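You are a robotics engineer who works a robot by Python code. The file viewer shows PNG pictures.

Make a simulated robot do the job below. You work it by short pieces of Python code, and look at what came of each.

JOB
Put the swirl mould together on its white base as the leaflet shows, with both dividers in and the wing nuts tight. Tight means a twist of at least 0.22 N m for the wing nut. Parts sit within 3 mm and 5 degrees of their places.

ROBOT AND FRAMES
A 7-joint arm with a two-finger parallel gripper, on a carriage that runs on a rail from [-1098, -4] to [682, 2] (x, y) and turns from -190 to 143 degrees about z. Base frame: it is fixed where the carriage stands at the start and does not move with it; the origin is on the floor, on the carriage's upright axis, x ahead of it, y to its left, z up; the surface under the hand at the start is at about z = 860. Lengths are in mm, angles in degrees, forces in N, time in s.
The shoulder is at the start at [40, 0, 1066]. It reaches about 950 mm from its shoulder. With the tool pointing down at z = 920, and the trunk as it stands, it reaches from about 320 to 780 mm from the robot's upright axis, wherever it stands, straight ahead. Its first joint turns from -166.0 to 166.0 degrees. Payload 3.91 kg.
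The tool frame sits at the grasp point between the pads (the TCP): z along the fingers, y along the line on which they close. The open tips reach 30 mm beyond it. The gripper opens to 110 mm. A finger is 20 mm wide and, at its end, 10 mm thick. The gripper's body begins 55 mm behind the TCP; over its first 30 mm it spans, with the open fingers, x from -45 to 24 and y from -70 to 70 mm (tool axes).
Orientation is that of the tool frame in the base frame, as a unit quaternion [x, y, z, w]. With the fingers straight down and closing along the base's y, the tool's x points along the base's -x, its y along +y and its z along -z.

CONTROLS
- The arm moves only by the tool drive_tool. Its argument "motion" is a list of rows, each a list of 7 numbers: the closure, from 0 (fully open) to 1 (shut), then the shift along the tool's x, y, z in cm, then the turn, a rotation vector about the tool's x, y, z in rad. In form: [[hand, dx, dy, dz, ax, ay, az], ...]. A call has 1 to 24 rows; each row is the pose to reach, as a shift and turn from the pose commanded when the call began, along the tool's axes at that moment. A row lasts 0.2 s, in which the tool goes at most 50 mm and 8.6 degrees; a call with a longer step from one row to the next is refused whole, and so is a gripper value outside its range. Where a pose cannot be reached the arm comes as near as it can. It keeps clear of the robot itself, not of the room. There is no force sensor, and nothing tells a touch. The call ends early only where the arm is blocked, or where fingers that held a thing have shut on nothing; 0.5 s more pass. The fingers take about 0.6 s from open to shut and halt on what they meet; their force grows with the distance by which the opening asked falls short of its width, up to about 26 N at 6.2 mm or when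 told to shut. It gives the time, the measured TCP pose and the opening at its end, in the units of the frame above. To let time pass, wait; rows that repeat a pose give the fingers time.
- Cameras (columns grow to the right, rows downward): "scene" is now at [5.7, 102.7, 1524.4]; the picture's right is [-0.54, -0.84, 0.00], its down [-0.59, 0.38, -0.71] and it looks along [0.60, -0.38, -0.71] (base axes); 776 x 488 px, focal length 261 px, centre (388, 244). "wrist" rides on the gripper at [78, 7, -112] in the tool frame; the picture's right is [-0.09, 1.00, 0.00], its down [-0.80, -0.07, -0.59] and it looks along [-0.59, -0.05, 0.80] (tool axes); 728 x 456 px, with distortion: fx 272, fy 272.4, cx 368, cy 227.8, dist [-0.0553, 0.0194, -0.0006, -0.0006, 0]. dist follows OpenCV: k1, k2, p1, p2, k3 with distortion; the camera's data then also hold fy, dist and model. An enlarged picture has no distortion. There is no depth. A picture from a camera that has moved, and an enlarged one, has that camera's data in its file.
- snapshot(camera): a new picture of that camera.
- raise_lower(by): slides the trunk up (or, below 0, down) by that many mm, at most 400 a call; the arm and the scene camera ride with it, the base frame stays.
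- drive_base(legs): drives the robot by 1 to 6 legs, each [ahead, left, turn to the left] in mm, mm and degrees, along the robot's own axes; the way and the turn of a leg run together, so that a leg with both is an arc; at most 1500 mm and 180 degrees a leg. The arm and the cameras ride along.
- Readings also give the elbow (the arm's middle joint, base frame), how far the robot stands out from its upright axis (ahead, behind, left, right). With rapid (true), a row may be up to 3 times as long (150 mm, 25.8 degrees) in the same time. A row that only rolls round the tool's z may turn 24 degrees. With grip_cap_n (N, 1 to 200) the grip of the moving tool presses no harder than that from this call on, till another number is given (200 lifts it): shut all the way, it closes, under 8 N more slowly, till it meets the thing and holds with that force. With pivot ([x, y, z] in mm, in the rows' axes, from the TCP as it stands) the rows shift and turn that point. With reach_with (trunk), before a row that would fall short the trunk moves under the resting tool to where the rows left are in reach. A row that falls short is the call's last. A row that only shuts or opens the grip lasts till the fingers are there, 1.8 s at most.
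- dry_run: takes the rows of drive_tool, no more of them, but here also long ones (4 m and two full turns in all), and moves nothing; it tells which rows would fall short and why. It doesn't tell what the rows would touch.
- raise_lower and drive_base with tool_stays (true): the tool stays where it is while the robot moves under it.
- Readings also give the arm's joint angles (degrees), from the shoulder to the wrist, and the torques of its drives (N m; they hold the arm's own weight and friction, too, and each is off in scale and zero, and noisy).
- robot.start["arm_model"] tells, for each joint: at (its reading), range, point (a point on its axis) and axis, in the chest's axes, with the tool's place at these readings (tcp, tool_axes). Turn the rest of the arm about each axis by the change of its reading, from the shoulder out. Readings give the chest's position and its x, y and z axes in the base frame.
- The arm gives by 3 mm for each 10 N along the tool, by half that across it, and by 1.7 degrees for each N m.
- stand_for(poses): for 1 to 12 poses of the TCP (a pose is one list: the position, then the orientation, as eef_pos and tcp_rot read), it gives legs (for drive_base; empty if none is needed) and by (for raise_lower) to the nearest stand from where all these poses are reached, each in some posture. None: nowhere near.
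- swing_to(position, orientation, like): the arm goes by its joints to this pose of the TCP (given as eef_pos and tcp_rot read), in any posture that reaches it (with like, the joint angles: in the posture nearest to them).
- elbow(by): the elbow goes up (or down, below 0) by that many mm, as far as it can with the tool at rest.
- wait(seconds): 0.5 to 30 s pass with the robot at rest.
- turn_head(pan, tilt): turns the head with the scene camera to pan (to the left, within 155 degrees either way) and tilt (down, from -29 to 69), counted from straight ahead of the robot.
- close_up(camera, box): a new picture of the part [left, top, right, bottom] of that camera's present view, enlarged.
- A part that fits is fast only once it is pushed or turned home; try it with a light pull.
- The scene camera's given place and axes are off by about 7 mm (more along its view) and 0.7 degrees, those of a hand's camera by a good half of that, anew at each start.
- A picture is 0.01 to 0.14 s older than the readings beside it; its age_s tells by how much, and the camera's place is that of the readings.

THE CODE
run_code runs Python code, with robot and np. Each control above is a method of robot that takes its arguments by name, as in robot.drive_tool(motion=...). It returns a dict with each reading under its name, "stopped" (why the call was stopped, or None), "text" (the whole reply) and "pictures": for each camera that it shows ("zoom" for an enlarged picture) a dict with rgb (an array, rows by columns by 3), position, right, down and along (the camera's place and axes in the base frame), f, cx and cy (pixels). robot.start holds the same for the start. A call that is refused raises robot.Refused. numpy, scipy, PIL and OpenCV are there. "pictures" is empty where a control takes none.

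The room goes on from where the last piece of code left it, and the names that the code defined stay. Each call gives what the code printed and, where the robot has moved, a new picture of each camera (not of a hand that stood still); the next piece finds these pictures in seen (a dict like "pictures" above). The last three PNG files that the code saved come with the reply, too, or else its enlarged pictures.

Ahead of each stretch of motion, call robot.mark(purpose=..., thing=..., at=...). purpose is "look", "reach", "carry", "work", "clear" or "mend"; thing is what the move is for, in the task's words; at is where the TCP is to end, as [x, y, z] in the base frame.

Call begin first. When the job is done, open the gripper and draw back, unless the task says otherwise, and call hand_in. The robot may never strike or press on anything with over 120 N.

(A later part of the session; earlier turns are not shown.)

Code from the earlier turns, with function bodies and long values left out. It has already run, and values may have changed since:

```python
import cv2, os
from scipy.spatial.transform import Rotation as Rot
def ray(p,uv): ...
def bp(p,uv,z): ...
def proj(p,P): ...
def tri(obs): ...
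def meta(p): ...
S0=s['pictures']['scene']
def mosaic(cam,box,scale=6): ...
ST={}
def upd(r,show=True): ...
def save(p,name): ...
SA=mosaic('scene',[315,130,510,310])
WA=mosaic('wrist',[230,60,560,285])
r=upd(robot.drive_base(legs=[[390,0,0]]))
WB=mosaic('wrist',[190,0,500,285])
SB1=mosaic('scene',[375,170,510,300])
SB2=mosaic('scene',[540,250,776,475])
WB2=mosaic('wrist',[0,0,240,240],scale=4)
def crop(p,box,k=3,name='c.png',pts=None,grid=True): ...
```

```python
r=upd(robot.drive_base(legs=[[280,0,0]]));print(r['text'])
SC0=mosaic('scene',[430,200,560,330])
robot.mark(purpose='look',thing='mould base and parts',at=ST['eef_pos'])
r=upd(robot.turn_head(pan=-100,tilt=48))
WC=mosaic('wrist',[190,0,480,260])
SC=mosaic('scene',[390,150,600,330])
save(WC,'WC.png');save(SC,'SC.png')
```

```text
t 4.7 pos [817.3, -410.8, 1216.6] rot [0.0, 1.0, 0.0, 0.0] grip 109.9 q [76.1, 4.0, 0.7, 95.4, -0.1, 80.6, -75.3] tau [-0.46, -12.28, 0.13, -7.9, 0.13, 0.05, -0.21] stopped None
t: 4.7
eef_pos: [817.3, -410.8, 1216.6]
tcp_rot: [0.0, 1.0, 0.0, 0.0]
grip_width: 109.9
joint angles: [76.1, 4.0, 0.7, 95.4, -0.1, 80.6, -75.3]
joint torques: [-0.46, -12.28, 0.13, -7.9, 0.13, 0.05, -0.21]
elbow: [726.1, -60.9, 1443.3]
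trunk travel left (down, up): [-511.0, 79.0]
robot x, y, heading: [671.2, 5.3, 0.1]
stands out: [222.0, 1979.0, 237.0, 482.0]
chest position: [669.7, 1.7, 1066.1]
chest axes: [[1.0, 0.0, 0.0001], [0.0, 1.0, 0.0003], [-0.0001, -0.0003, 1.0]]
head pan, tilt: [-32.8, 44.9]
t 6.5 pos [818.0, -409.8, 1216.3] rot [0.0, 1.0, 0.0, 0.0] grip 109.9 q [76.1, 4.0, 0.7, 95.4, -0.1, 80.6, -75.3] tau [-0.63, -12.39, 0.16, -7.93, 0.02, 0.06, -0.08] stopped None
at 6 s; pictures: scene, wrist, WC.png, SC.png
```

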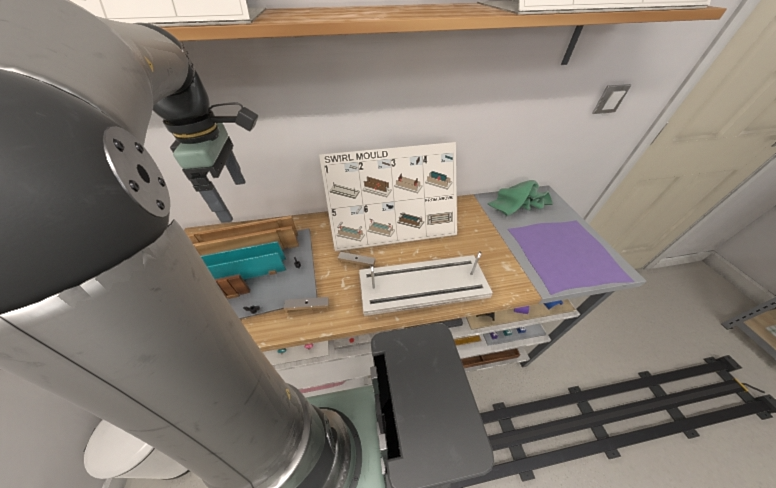

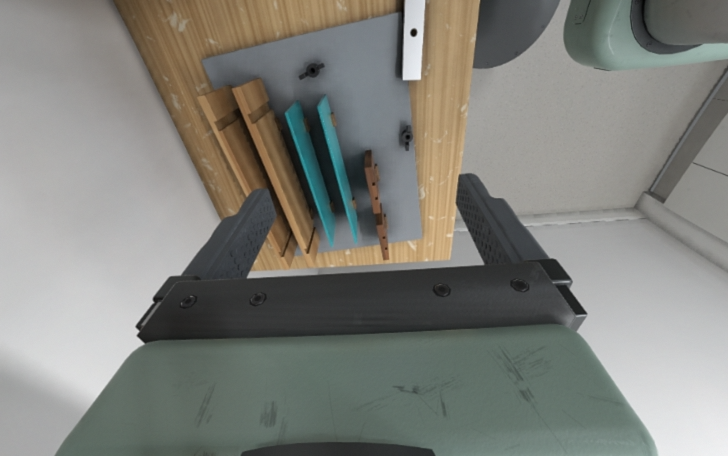

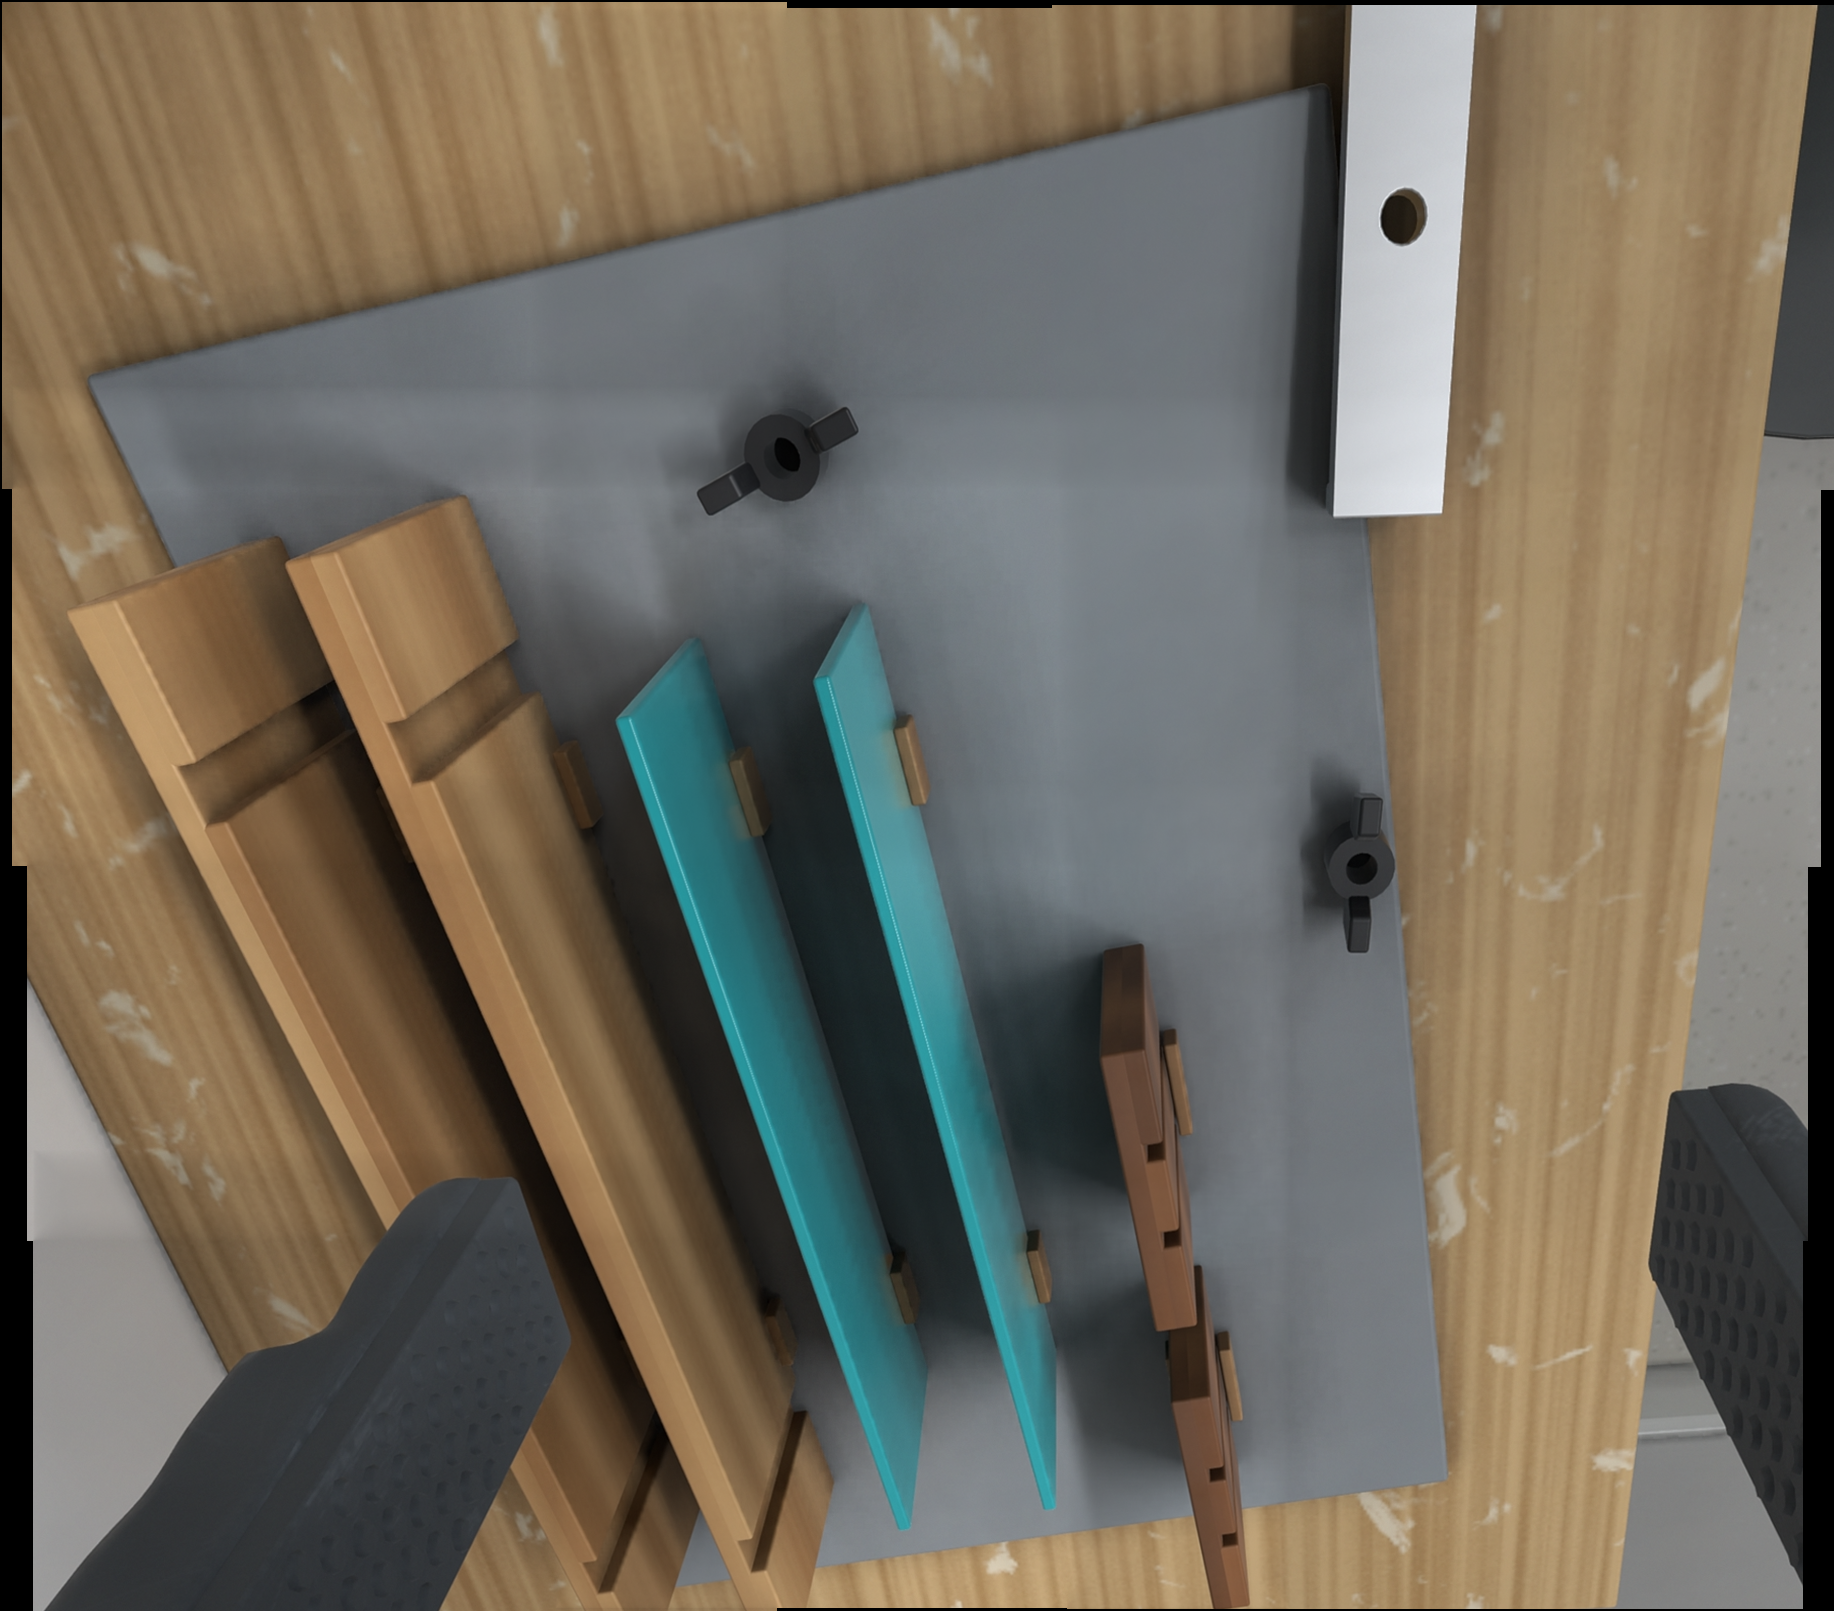

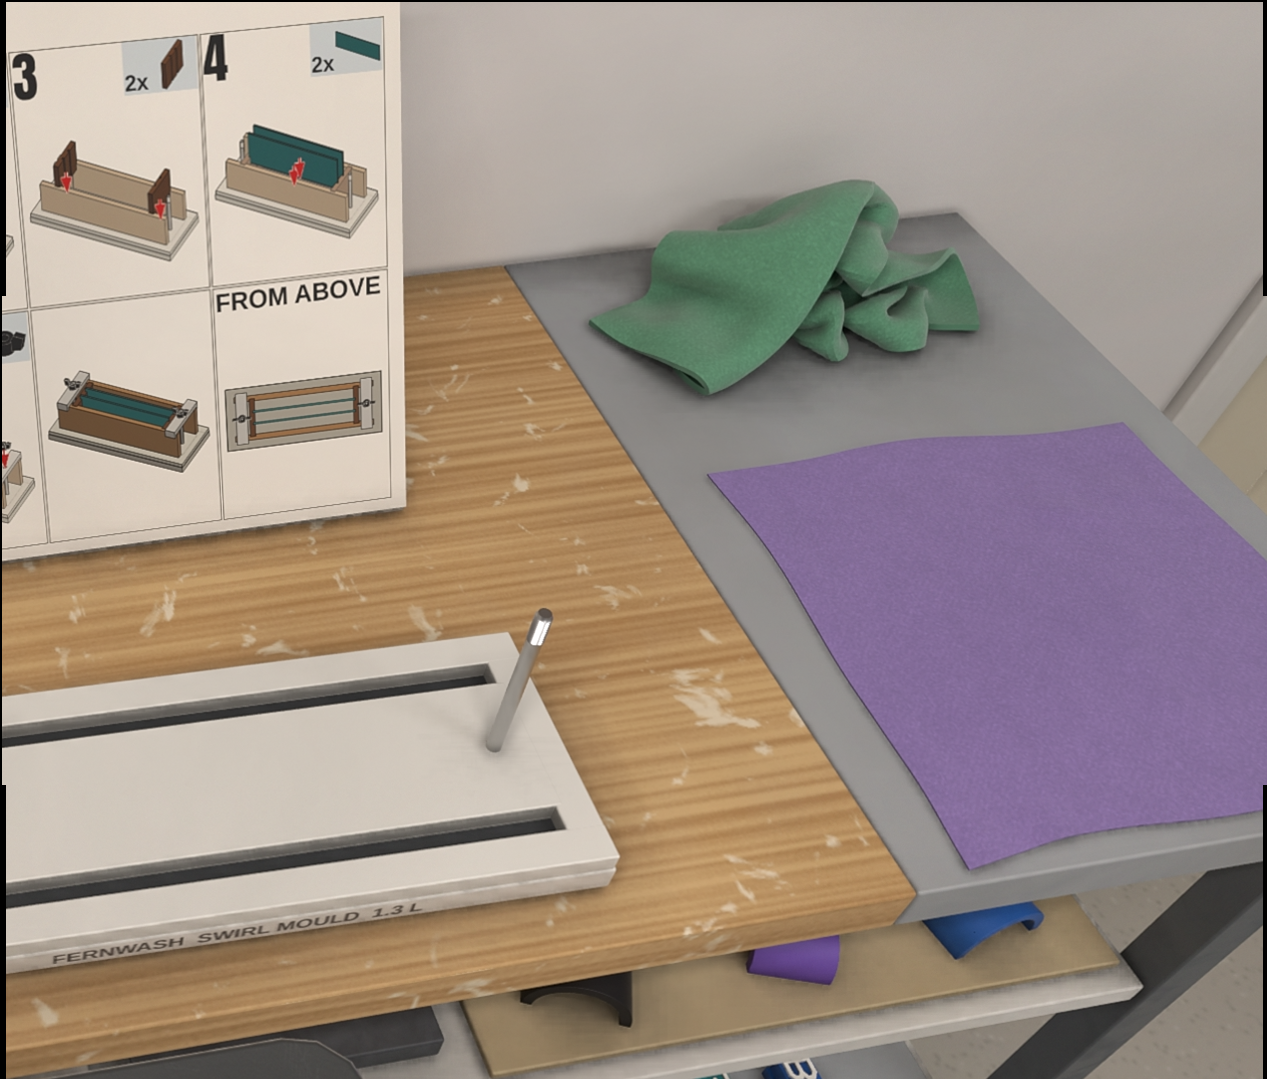

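View /workdir/runs/start0/WA.png

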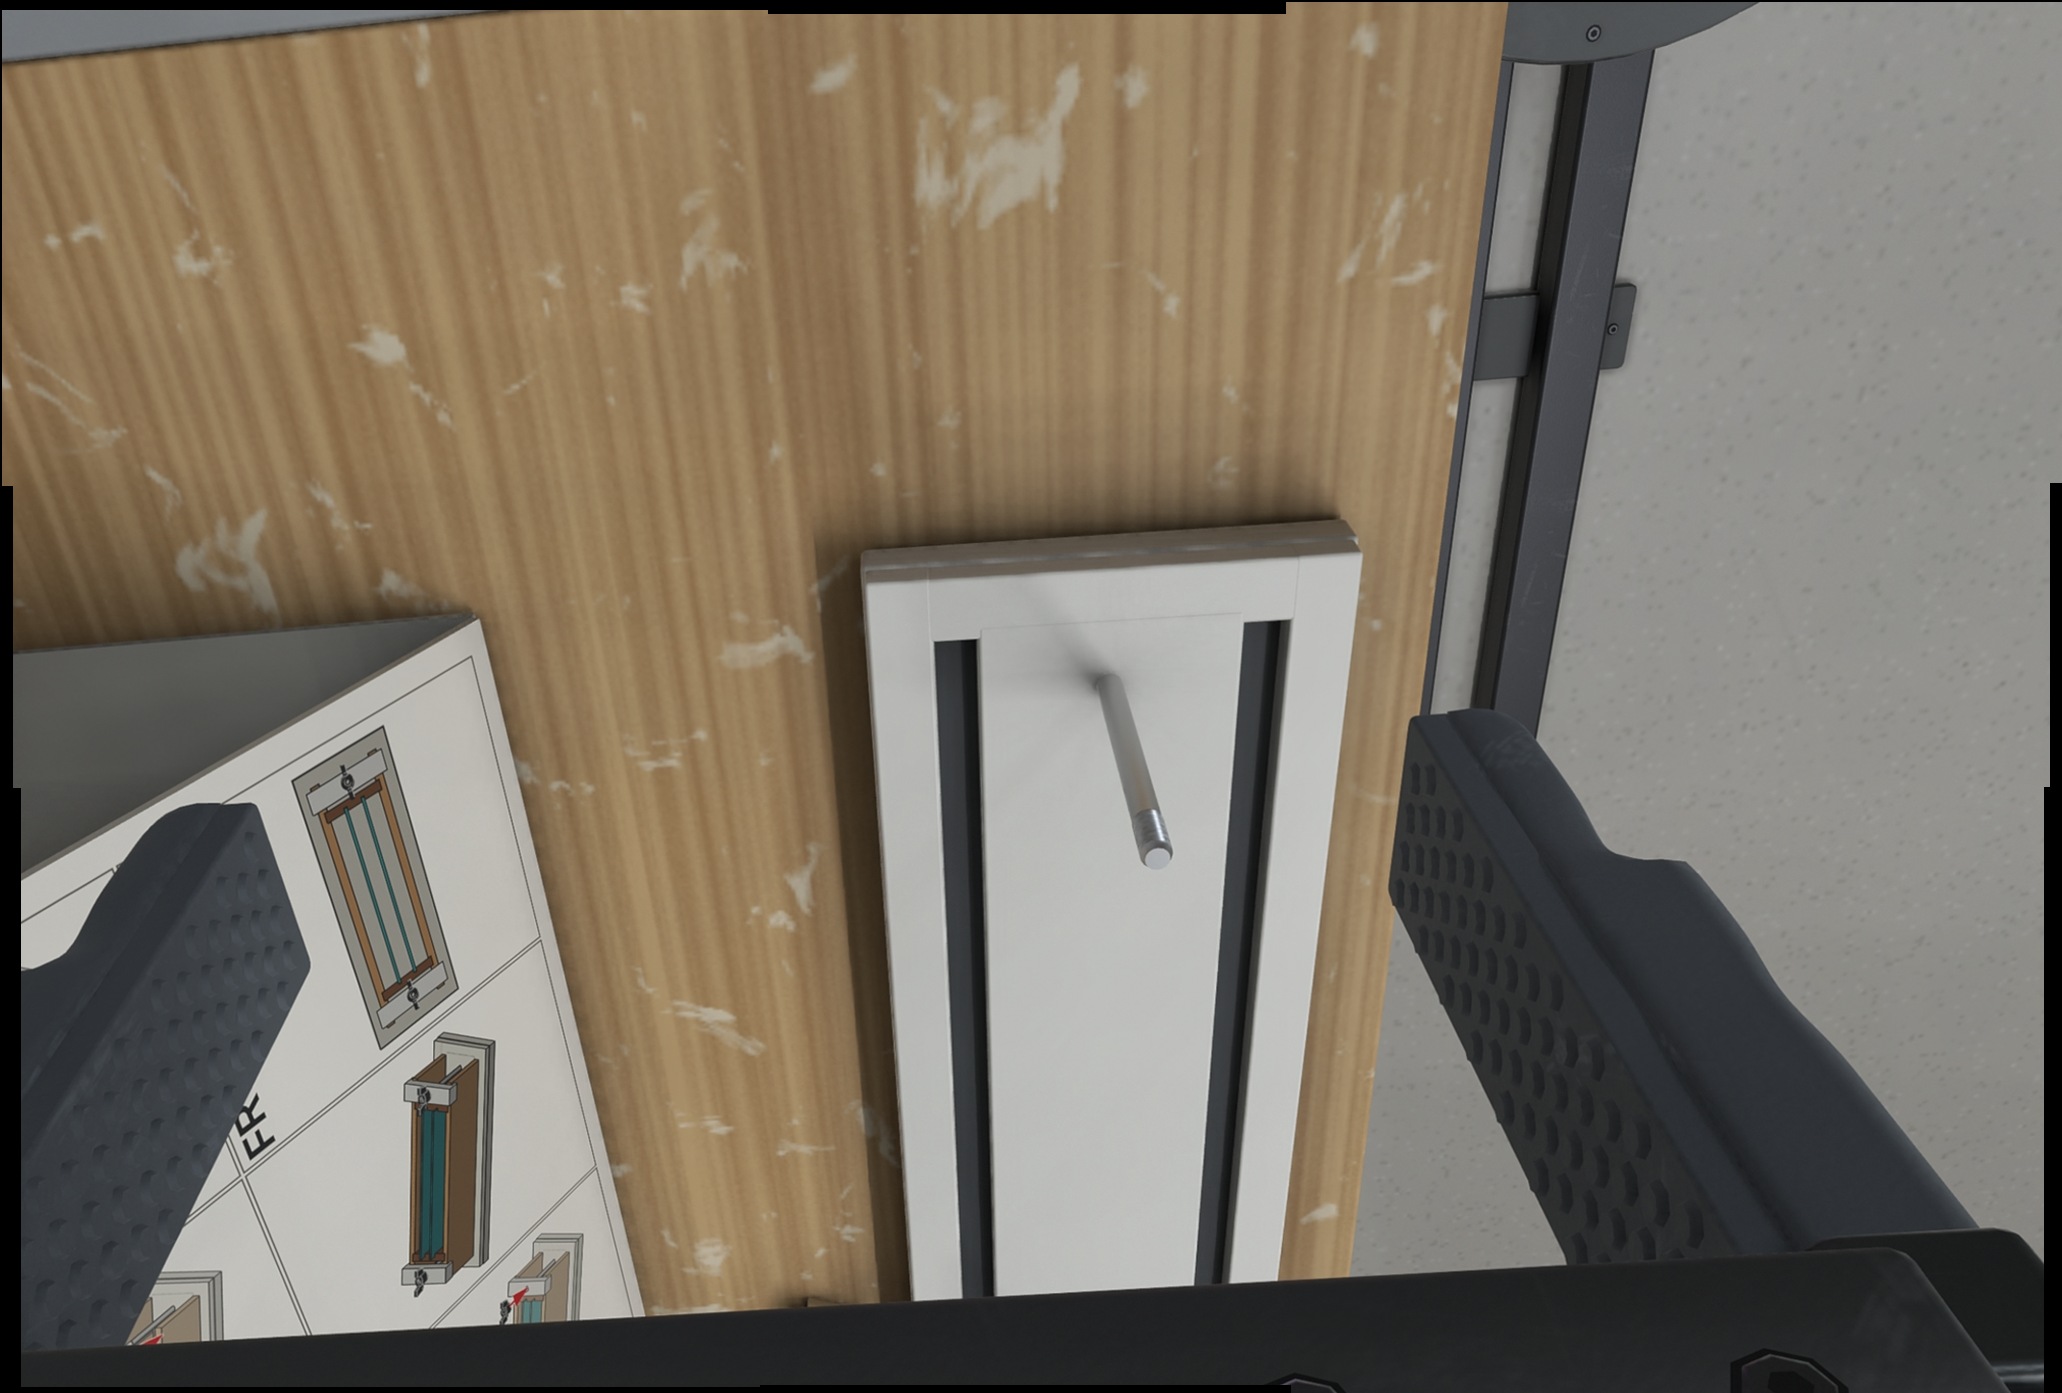

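```python
SD=mosaic('scene',[160,130,500,325])
save(SD,'SD.png');save(SC0,'SC0.png')
WCfull=seen['wrist']
```

```text
at 6 s; pictures: SC0.png
```

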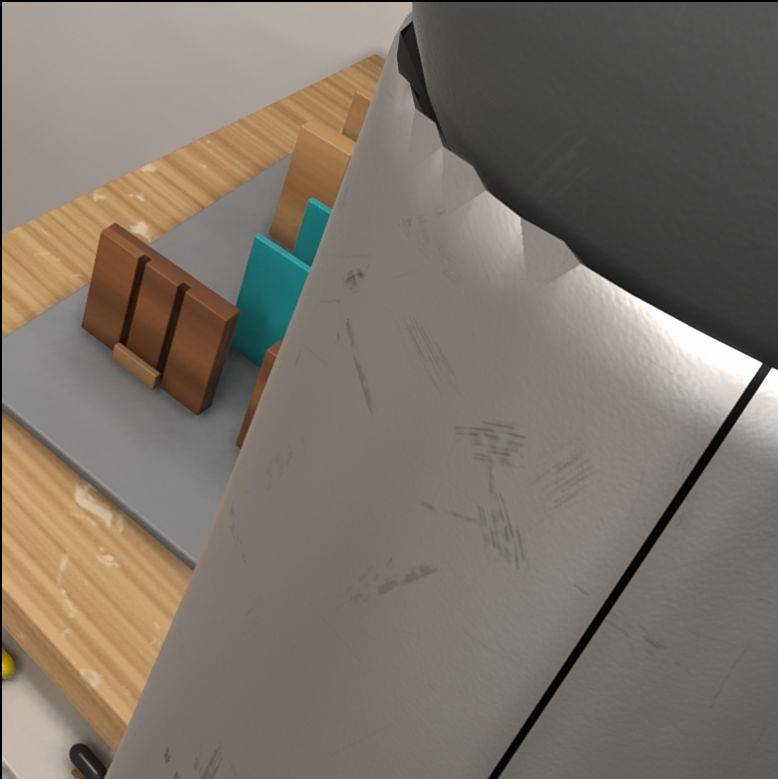

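View /workdir/runs/start0/SD.png

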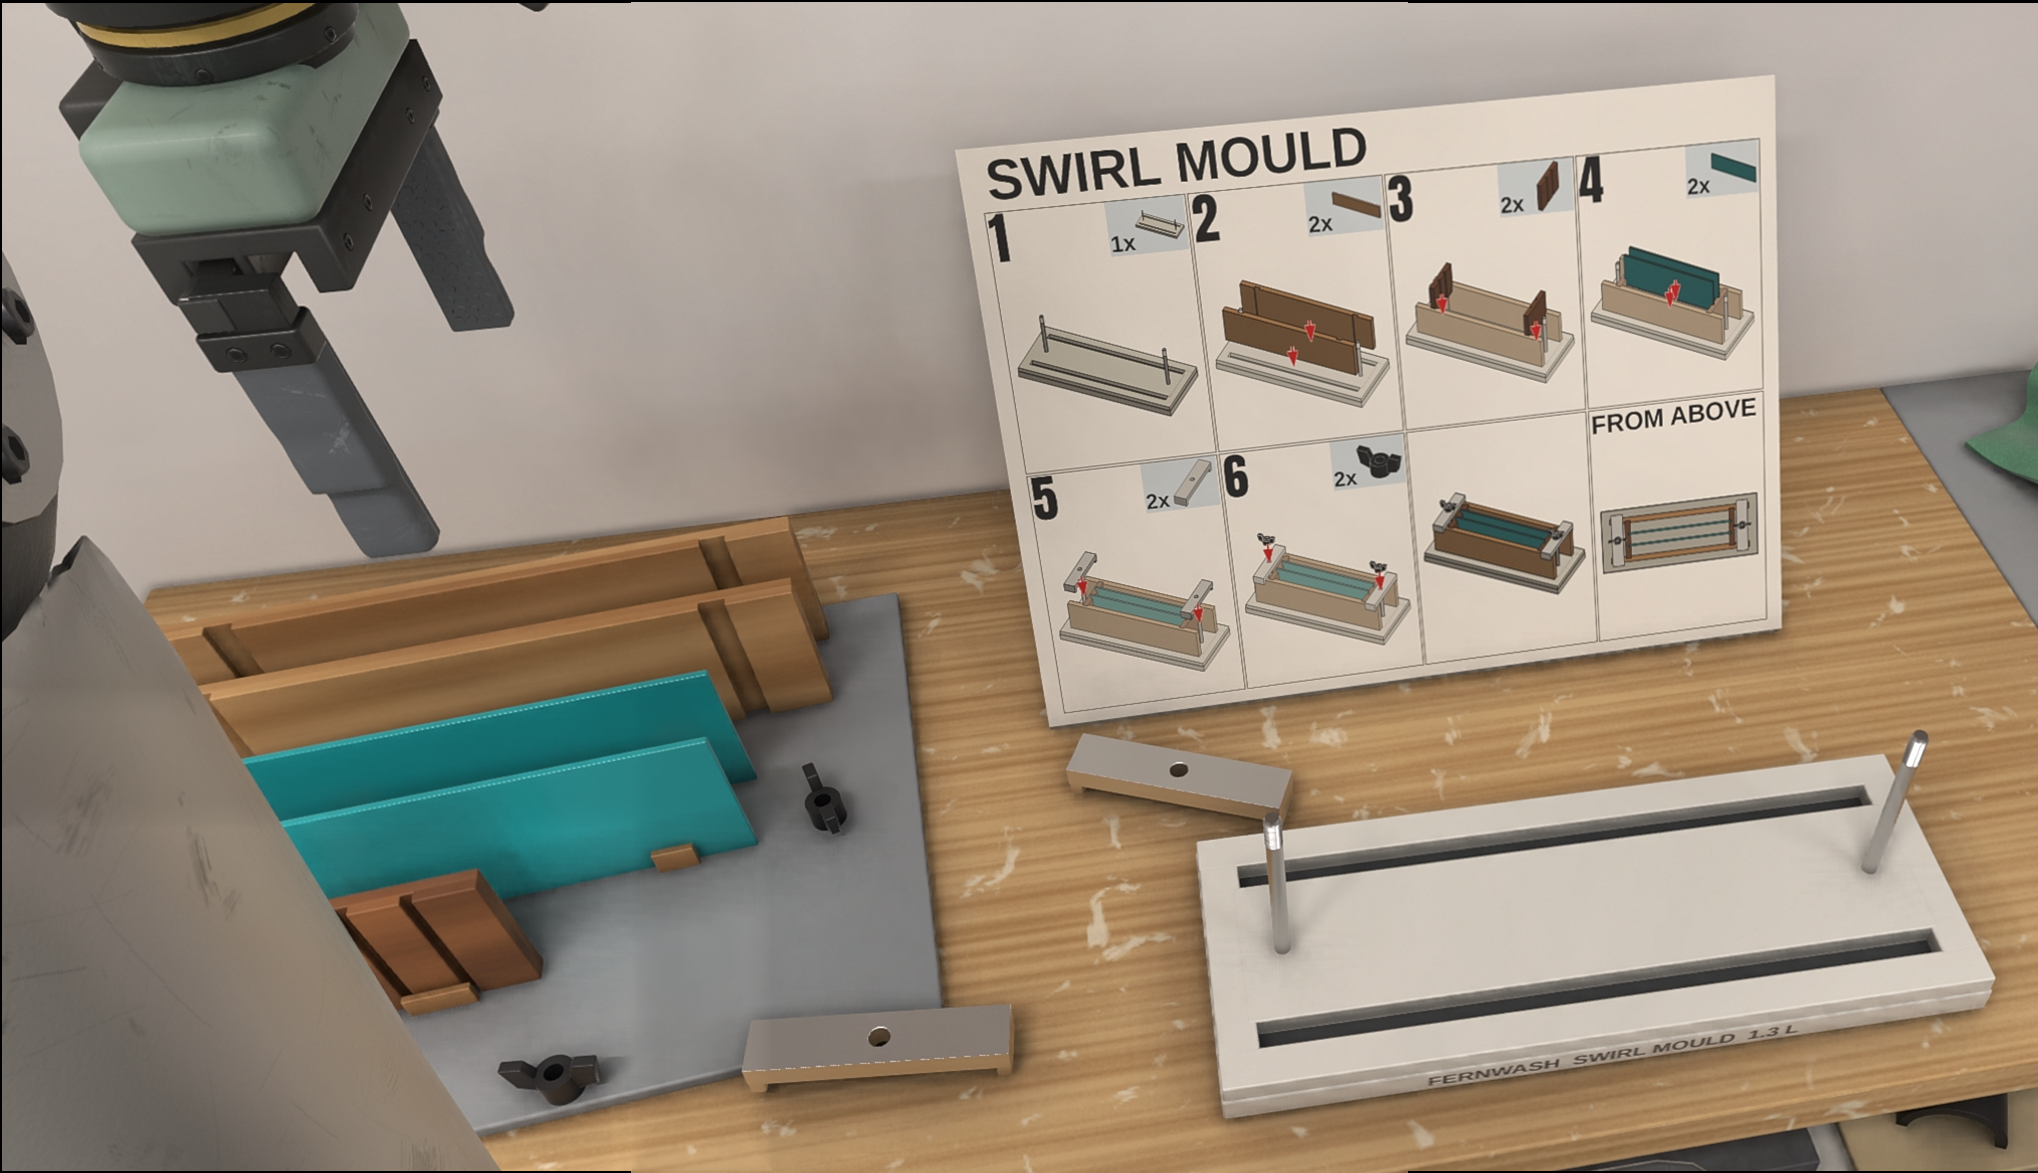

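```python
from scipy.optimize import least_squares
V=dict(SA=SA,WA=WA,WB=WB,SB1=SB1,SB2=SB2,SC0=SC0,WC=WC,SD=SD)
GR=dict(SB1='SB',SB2='SB')
OBS=dict(
Bc1=dict(WA=(866,583),SB2=(645,1019),SD=(1885,755)),
Bc2=dict(WA=(1361,552),SB2=(433,1297),SD=(1994,977)),
Bc3=dict(WB=(1090,838),SA=(645,554),SD=(1197,843)),
Bc4=dict(WB=(1609,802),SA=(459,632),SD=(1221,1090)),
R1=dict(WA=(1157,858),SB2=(633,964),SD=(1920,736)),
R2=dict(WB=(1400,796),SA=(598,489),SD=(1272,818)),
bAh=dict(WB=(897.5,863.5),SA=(705,528),SD=(1179,769.5)),
bBh=dict(WB=(1390.5,1292.5),WC=(1403,216.5),SA=(406.5,477),SB1=(442.5,617.5),SD=(879,1036.5)),
bA1=dict(WB=(903,631),SD=(1292,771),SA=(750,585)),bA2=dict(WB=(1000,664),SD=(1284,808),SA=(711,589)),
bA3=dict(WB=(809,1038),SD=(1083,734),SA=(699,474)),bA4=dict(WB=(895,1062),SD=(1067,770),SA=(662,478)),
bB1=dict(WB=(1359,1125),SD=(1011,1005),SB1=(531,694),SA=(465,526)),bB2=dict(WB=(1444,1124),SD=(1012,1054),SB1=(491,712),SA=(432,539)),
bB3=dict(WB=(1342,1443),WC=(1333,516),SD=(750,1022),SB1=(397,536),SA=(383,424)),bB4=dict(WB=(1418,1442),WC=(1442,513),SD=(742,1072),SB1=(356,550),SA=(350,434)),
nA=dict(WB=(956,1404),WC=(782,458),SB1=(594,472),SD=(822,801),SA=(554,389)),nB=dict(WB=(1361,1614),WC=(1361.5,868),SB1=(283,452),SD=(555,1072)),
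d1a=dict(WC=(821,680),WB=(995,1623),SB1=(557,351),SD=(708,739),SA=(513,283)),d1b=dict(WC=(1049,1507),SB1=(261,163),SA=(319,165),SC0=(258,236)),
d2a=dict(WC=(623,719),WB=(859,1640),SB1=(609,319),SD=(706,673),SA=(561,262)),d2b=dict(WC=(904,1528),SB1=(313,138),SA=(366,149),SC0=(312,199)),
m1=dict(WC=(89,378),SD=(897,594),SA=(753,354)),m2=dict(WC=(1328,85),WB=(1338,1199)),m3=dict(WC=(1447,1477),SB1=(28,286),SA=(140,273)),
L1=dict(WB=(762,1082),SD=(1050,726),SA=(704,467)),L2=dict(WA=(480,619),SB2=(720,811),SD=(1781,628)),
s1a=dict(WC=(286,565),WB=(640,1568),SD=(791,578),SA=(662,260)),
s2a=dict(WC=(68,611),WB=(489,1590),SD=(788,517),SA=(711,239)),
e1a=dict(WC=(1100,1057),SB1=(368,306),SD=(476,870),SA=(381,258)),
e1b=dict(WC=(1196,1328),SB1=(254,245),SA=(302,220)),
e2a=dict(WC=(1172,1400),SB1=(238,217),SC0=(240,310),SA=(295,204)),
e2b=dict(WC=(1249,1605),SB1=(136,163),SC0=(101,230),SA=(222,169)),
)
def camR(p):
    M=np.c_[p['right'],p['down'],p['along']];U,_,Vt=np.linalg.svd(M);return U@Vt
def corr(p,off,nz=None):
    R=camR(p);pos=p['position']+R@off[:3];R=R@Rot.from_rotvec(np.radians(off[3:6])).as_matrix()
    if nz is not None:
        pos=pos+nz[:3];R=Rot.from_rotvec(np.radians(nz[3:6])).as_matrix()@R
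    q=dict(p);q.update(position=pos,right=R[:,0],down=R[:,1],along=R[:,2]);return q
def tool_cam(p):
    st=p['state'];Rt=Rot.from_quat(st['tcp_rot']).as_matrix()
    return Rt.T@(p['position']-st['eef_pos']),Rt.T@camR(p)
for p in (WA,WB,WC): print(tool_cam(p)[0],np.round(tool_cam(p)[1].ravel(),4).tolist())
def BA(verbose=True):
    names=list(OBS);groups=sorted({GR.get(v,v) for o in OBS.values() for v in o})
    X0=np.array([tri([(V[v],uv) for v,uv in OBS[n].items()])[0] for n in names])
    def unpack(x):
        off=dict(scene=x[:6],wrist=x[6:12]);nz={g:x[12+6*i:18+6*i] for i,g in enumerate(groups)}
        return off,nz,x[12+6*len(groups):].reshape(-1,3)
    used=sorted({v for o in OBS.values() for v in o})
    idx={v:[i for i,n in enumerate(names) if v in OBS[n]] for v in used}
    uvs={v:np.array([OBS[names[i]][v] for i in idx[v]],float) for v in used}
    def res(x):
        off,nz,X=unpack(x);r=[]
        for v in used:
            c=corr(V[v],off[V[v]['cam']],nz[GR.get(v,v)])
            r.append(((proj(c,X[idx[v]])-uvs[v])/1.0).ravel())
        r.append(off['scene']/[4,4,7,.45,.45,.45]);r.append(off['wrist']/[2.5,2.5,4,.25,.25,.25])
        for g in groups: r.append(nz[g]/[.6,.6,.6,.03,.03,.03])
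        return np.concatenate(r)
    x0=np.r_[np.zeros(12+6*len(groups)),X0.ravel()]
    so=least_squares(res,x0,loss='soft_l1',f_scale=2)
    off,nz,X=unpack(so.x);sd=np.sqrt(np.diag(np.linalg.inv(so.jac.T@so.jac)))
    if verbose:
        print('off',off,'sd',sd[:12],'rms',np.sqrt(np.mean(so.fun**2)))
        for g in groups: print(g,nz[g])
        for i,n in enumerate(names): print(n,X[i],{v:np.round(proj(corr(V[v],off[V[v]['cam']],nz[GR.get(v,v)]),X[i])[0]-OBS[n][v],1).tolist() for v in OBS[n]})
    return off,nz,dict(zip(names,X))
OFF,NZ,PT=BA()
```

```text
[  76.5    6.2 -111.9] [-0.0869, -0.8004, -0.5931, 0.9962, -0.0696, -0.0521, 0.0004, -0.5954, 0.8034]
[  77.7    8.2 -113.4] [-0.0888, -0.8015, -0.5914, 0.9961, -0.0715, -0.0526, -0.0002, -0.5937, 0.8047]
[  78.5    6.9 -111.6] [-0.0883, -0.8006, -0.5927, 0.9961, -0.0714, -0.0518, -0.0008, -0.5949, 0.8038]
off {'scene': array([ 1.79, -5.12, 16.13,  0.57, -0.36,  0.23]), 'wrist': array([ 3.56, -1.94, -2.85, -0.1 , -0.17, -0.35])} sd [1.18 2.44 2.54 0.07 0.08 0.07 1.19 1.93 2.85 0.1  0.11 0.09] rms 0.7530028301148544
SA [ 0.17 -0.15  0.07 -0.    0.01  0.01]
SB [-0.02 -0.02  0.01  0.01 -0.01 -0.02]
SC0 [-0.11  0.02 -0.08  0.    0.    0.  ]
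SD [ 0.07 -0.02  0.01 -0.    0.    0.01]
WA [-0.21  0.25 -0.18 -0.    0.    0.01]
WB [-0.24 -0.14  0.1  -0.01  0.    0.  ]
WC [ 0.35  0.07  0.06  0.   -0.   -0.  ]
Bc1 [ 234.77 -416.26  885.95] {'WA': [0.4, -0.2], 'SB2': [0.0, 0.4], 'SD': [-1.5, -0.9]}
Bc2 [ 236.99 -279.81  886.42] {'WA': [-0.3, 0.2], 'SB2': [-0.2, -0.1], 'SD': [1.1, 0.1]}
Bc3 [ 592.05 -421.91  886.43] {'WB': [-0.1, -0.2], 'SA': [-0.5, -0.1], 'SD': [-0.0, -0.1]}
Bc4 [ 594.24 -284.61  887.17] {'WB': [-0.2, 0.9], 'SA': [0.8, -0.4], 'SD': [1.9, 1.0]}
R1 [ 270.51 -348.36  985.63] {'WA': [0.4, -0.6], 'SB2': [-0.1, -0.7], 'SD': [0.1, -0.4]}
R2 [ 558.52 -352.86  986.99] {'WB': [0.2, -0.1], 'SA': [0.3, 0.5], 'SD': [-0.5, -0.4]}
bAh [ 596.38 -475.46  880.65] {'WB': [0.0, 0.3], 'SA': [0.2, 0.2], 'SD': [0.5, 0.1]}
bBh [ 744.24 -340.02  884.71] {'WB': [-0.8, 0.9], 'WC': [0.1, -0.4], 'SA': [-0.1, -0.0], 'SB1': [-0.7, 0.4], 'SD': [0.3, 0.3]}
bA1 [ 538.72 -464.42  879.58] {'WB': [0.0, -0.0], 'SD': [-0.0, 0.8], 'SA': [0.7, -0.7]}
bA2 [ 548.06 -440.73  880.72] {'WB': [0.3, -0.9], 'SD': [-3.8, 0.2], 'SA': [0.7, -0.7]}
bA3 [ 644.84 -510.06  879.62] {'WB': [-0.1, -0.0], 'SD': [0.1, -0.0], 'SA': [-0.2, -0.0]}
bA4 [ 654.23 -486.04  880.14] {'WB': [-0.0, 0.2], 'SD': [0.2, 0.0], 'SA': [0.1, 0.1]}
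bB1 [ 686.63 -349.18  878.42] {'WB': [0.0, -0.9], 'SD': [-0.8, 2.0], 'SB1': [1.0, -0.9], 'SA': [0.2, -1.2]}
bB2 [ 687.8  -323.7   879.55] {'WB': [-0.0, -1.1], 'SD': [-3.7, 0.7], 'SB1': [2.1, 1.0], 'SA': [-0.8, -3.0]}
bB3 [ 800.77 -356.07  888.07] {'WB': [-0.4, -0.7], 'WC': [0.2, 0.2], 'SD': [1.6, -0.5], 'SB1': [-3.0, -2.7], 'SA': [0.1, 0.1]}
bB4 [ 802.21 -330.34  888.84] {'WB': [-0.1, 0.1], 'WC': [0.1, 0.1], 'SD': [0.4, -0.3], 'SB1': [-0.3, 0.1], 'SA': [-0.1, 0.1]}
nA [ 778.33 -485.92  882.23] {'WB': [-0.1, 0.1], 'WC': [0.1, 0.2], 'SB1': [-0.5, 0.4], 'SD': [1.0, -0.1], 'SA': [0.2, -0.5]}
nB [ 887.17 -348.66  882.49] {'WB': [0.3, 0.5], 'WC': [-0.4, -0.3], 'SB1': [0.4, 0.2], 'SD': [-0.3, 0.5]}
d1a [ 813.04 -472.19  954.06] {'WC': [0.2, -0.3], 'WB': [-0.0, 0.3], 'SB1': [0.8, 0.7], 'SD': [-2.5, -0.3], 'SA': [0.5, 0.7]}
d1b [1047.83 -449.43  952.15] {'WC': [0.1, -0.5], 'SB1': [0.2, -0.1], 'SA': [0.0, -0.0], 'SC0': [-0.4, -0.9]}
d2a [ 817.44 -516.74  953.73] {'WC': [0.7, 0.3], 'WB': [-0.3, 0.6], 'SB1': [0.7, 0.2], 'SD': [0.4, -0.6], 'SA': [0.7, 1.6]}
d2b [1052.17 -494.27  952.39] {'WC': [-0.4, -0.8], 'SB1': [-0.5, -0.4], 'SA': [-0.5, -0.8], 'SC0': [-0.3, -0.2]}
m1 [ 749.11 -650.49  868.56] {'WC': [0.4, -0.1], 'SD': [-0.5, -1.0], 'SA': [0.9, 0.5]}
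m2 [ 719.72 -354.3   864.66] {'WC': [-0.2, 0.0], 'WB': [0.3, -0.0]}
m3 [1116.02 -315.4   866.96] {'WC': [0.2, 0.1], 'SB1': [-0.2, -0.7], 'SA': [0.7, 0.9]}
L1 [ 663.43 -530.82  866.06] {'WB': [-0.5, -0.1], 'SD': [0.5, 0.5], 'SA': [-1.1, -0.6]}
L2 [ 244.41 -532.34  865.59] {'WA': [-0.3, 0.5], 'SB2': [-0.2, 1.0], 'SD': [-0.2, -0.3]}
s1a [ 781.94 -578.76  953.2 ] {'WC': [-0.3, -0.2], 'WB': [0.2, 0.4], 'SD': [-0.4, 0.2], 'SA': [-0.2, 1.0]}
s2a [ 786.54 -627.83  953.62] {'WC': [-0.4, 0.3], 'WB': [0.9, -0.3], 'SD': [0.3, -0.2], 'SA': [0.3, -0.0]}
e1a [ 909.5  -421.21  943.19] {'WC': [0.3, 1.1], 'SB1': [0.0, -0.1], 'SD': [2.0, -1.1], 'SA': [-1.2, 1.9]}
e1b [ 992.82 -401.93  943.43] {'WC': [-0.5, -0.9], 'SB1': [-0.8, -1.8], 'SA': [-1.2, 0.1]}
e2a [1018.57 -410.31  942.83] {'WC': [-0.0, 1.1], 'SB1': [0.5, 1.3], 'SC0': [0.8, 0.5], 'SA': [-0.9, 0.2]}
e2b [1101.91 -391.03  942.91] {'WC': [-0.1, 0.4], 'SB1': [0.2, 0.4], 'SC0': [-0.0, 0.7], 'SA': [-0.0, -0.4]}
at 6 s; pictures: none, as the robot has not moved
```

```python
a=crop(WB,[420,1150,620,1400],4,None);b=crop(WB,[1600,1060,1800,1310],4,None)
save(np.hstack([a,b]),'c1.png')
crop(SD,[300,260,540,580],4,'c2.png')
Rt=np.diag([-1.,1,-1])
tcpC=np.array([817.8,-410.2,1216.2])
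tips=np.array([[10,-55,30],[-10,-55,30],[10,55,30],[-10,55,30]])
print(proj(corr(WC,OFF['wrist'],NZ['WC']),tcpC+tips@Rt.T));print(proj(corr(SD,OFF['scene'],NZ['SD']),tcpC+tips@Rt.T))
print(proj(WC,tcpC+tips@Rt.T));print(proj(SD,tcpC+tips@Rt.T))
```

```text
[[ 519.7  1169.71]
 [ 577.33 1338.22]
 [1654.66 1084.14]
 [1633.31 1264.89]]
[[511.97 329.71]
 [453.43 335.65]
 [443.94 531.79]
 [376.25 539.56]]
[[ 540.33 1155.05]
 [ 598.01 1327.5 ]
 [1695.83 1060.88]
 [1671.88 1246.15]]
[[527.57 305.26]
 [470.27 310.76]
 [465.7  501.4 ]
 [399.8  508.62]]
at 6 s; pictures: c1.png, c2.png
```

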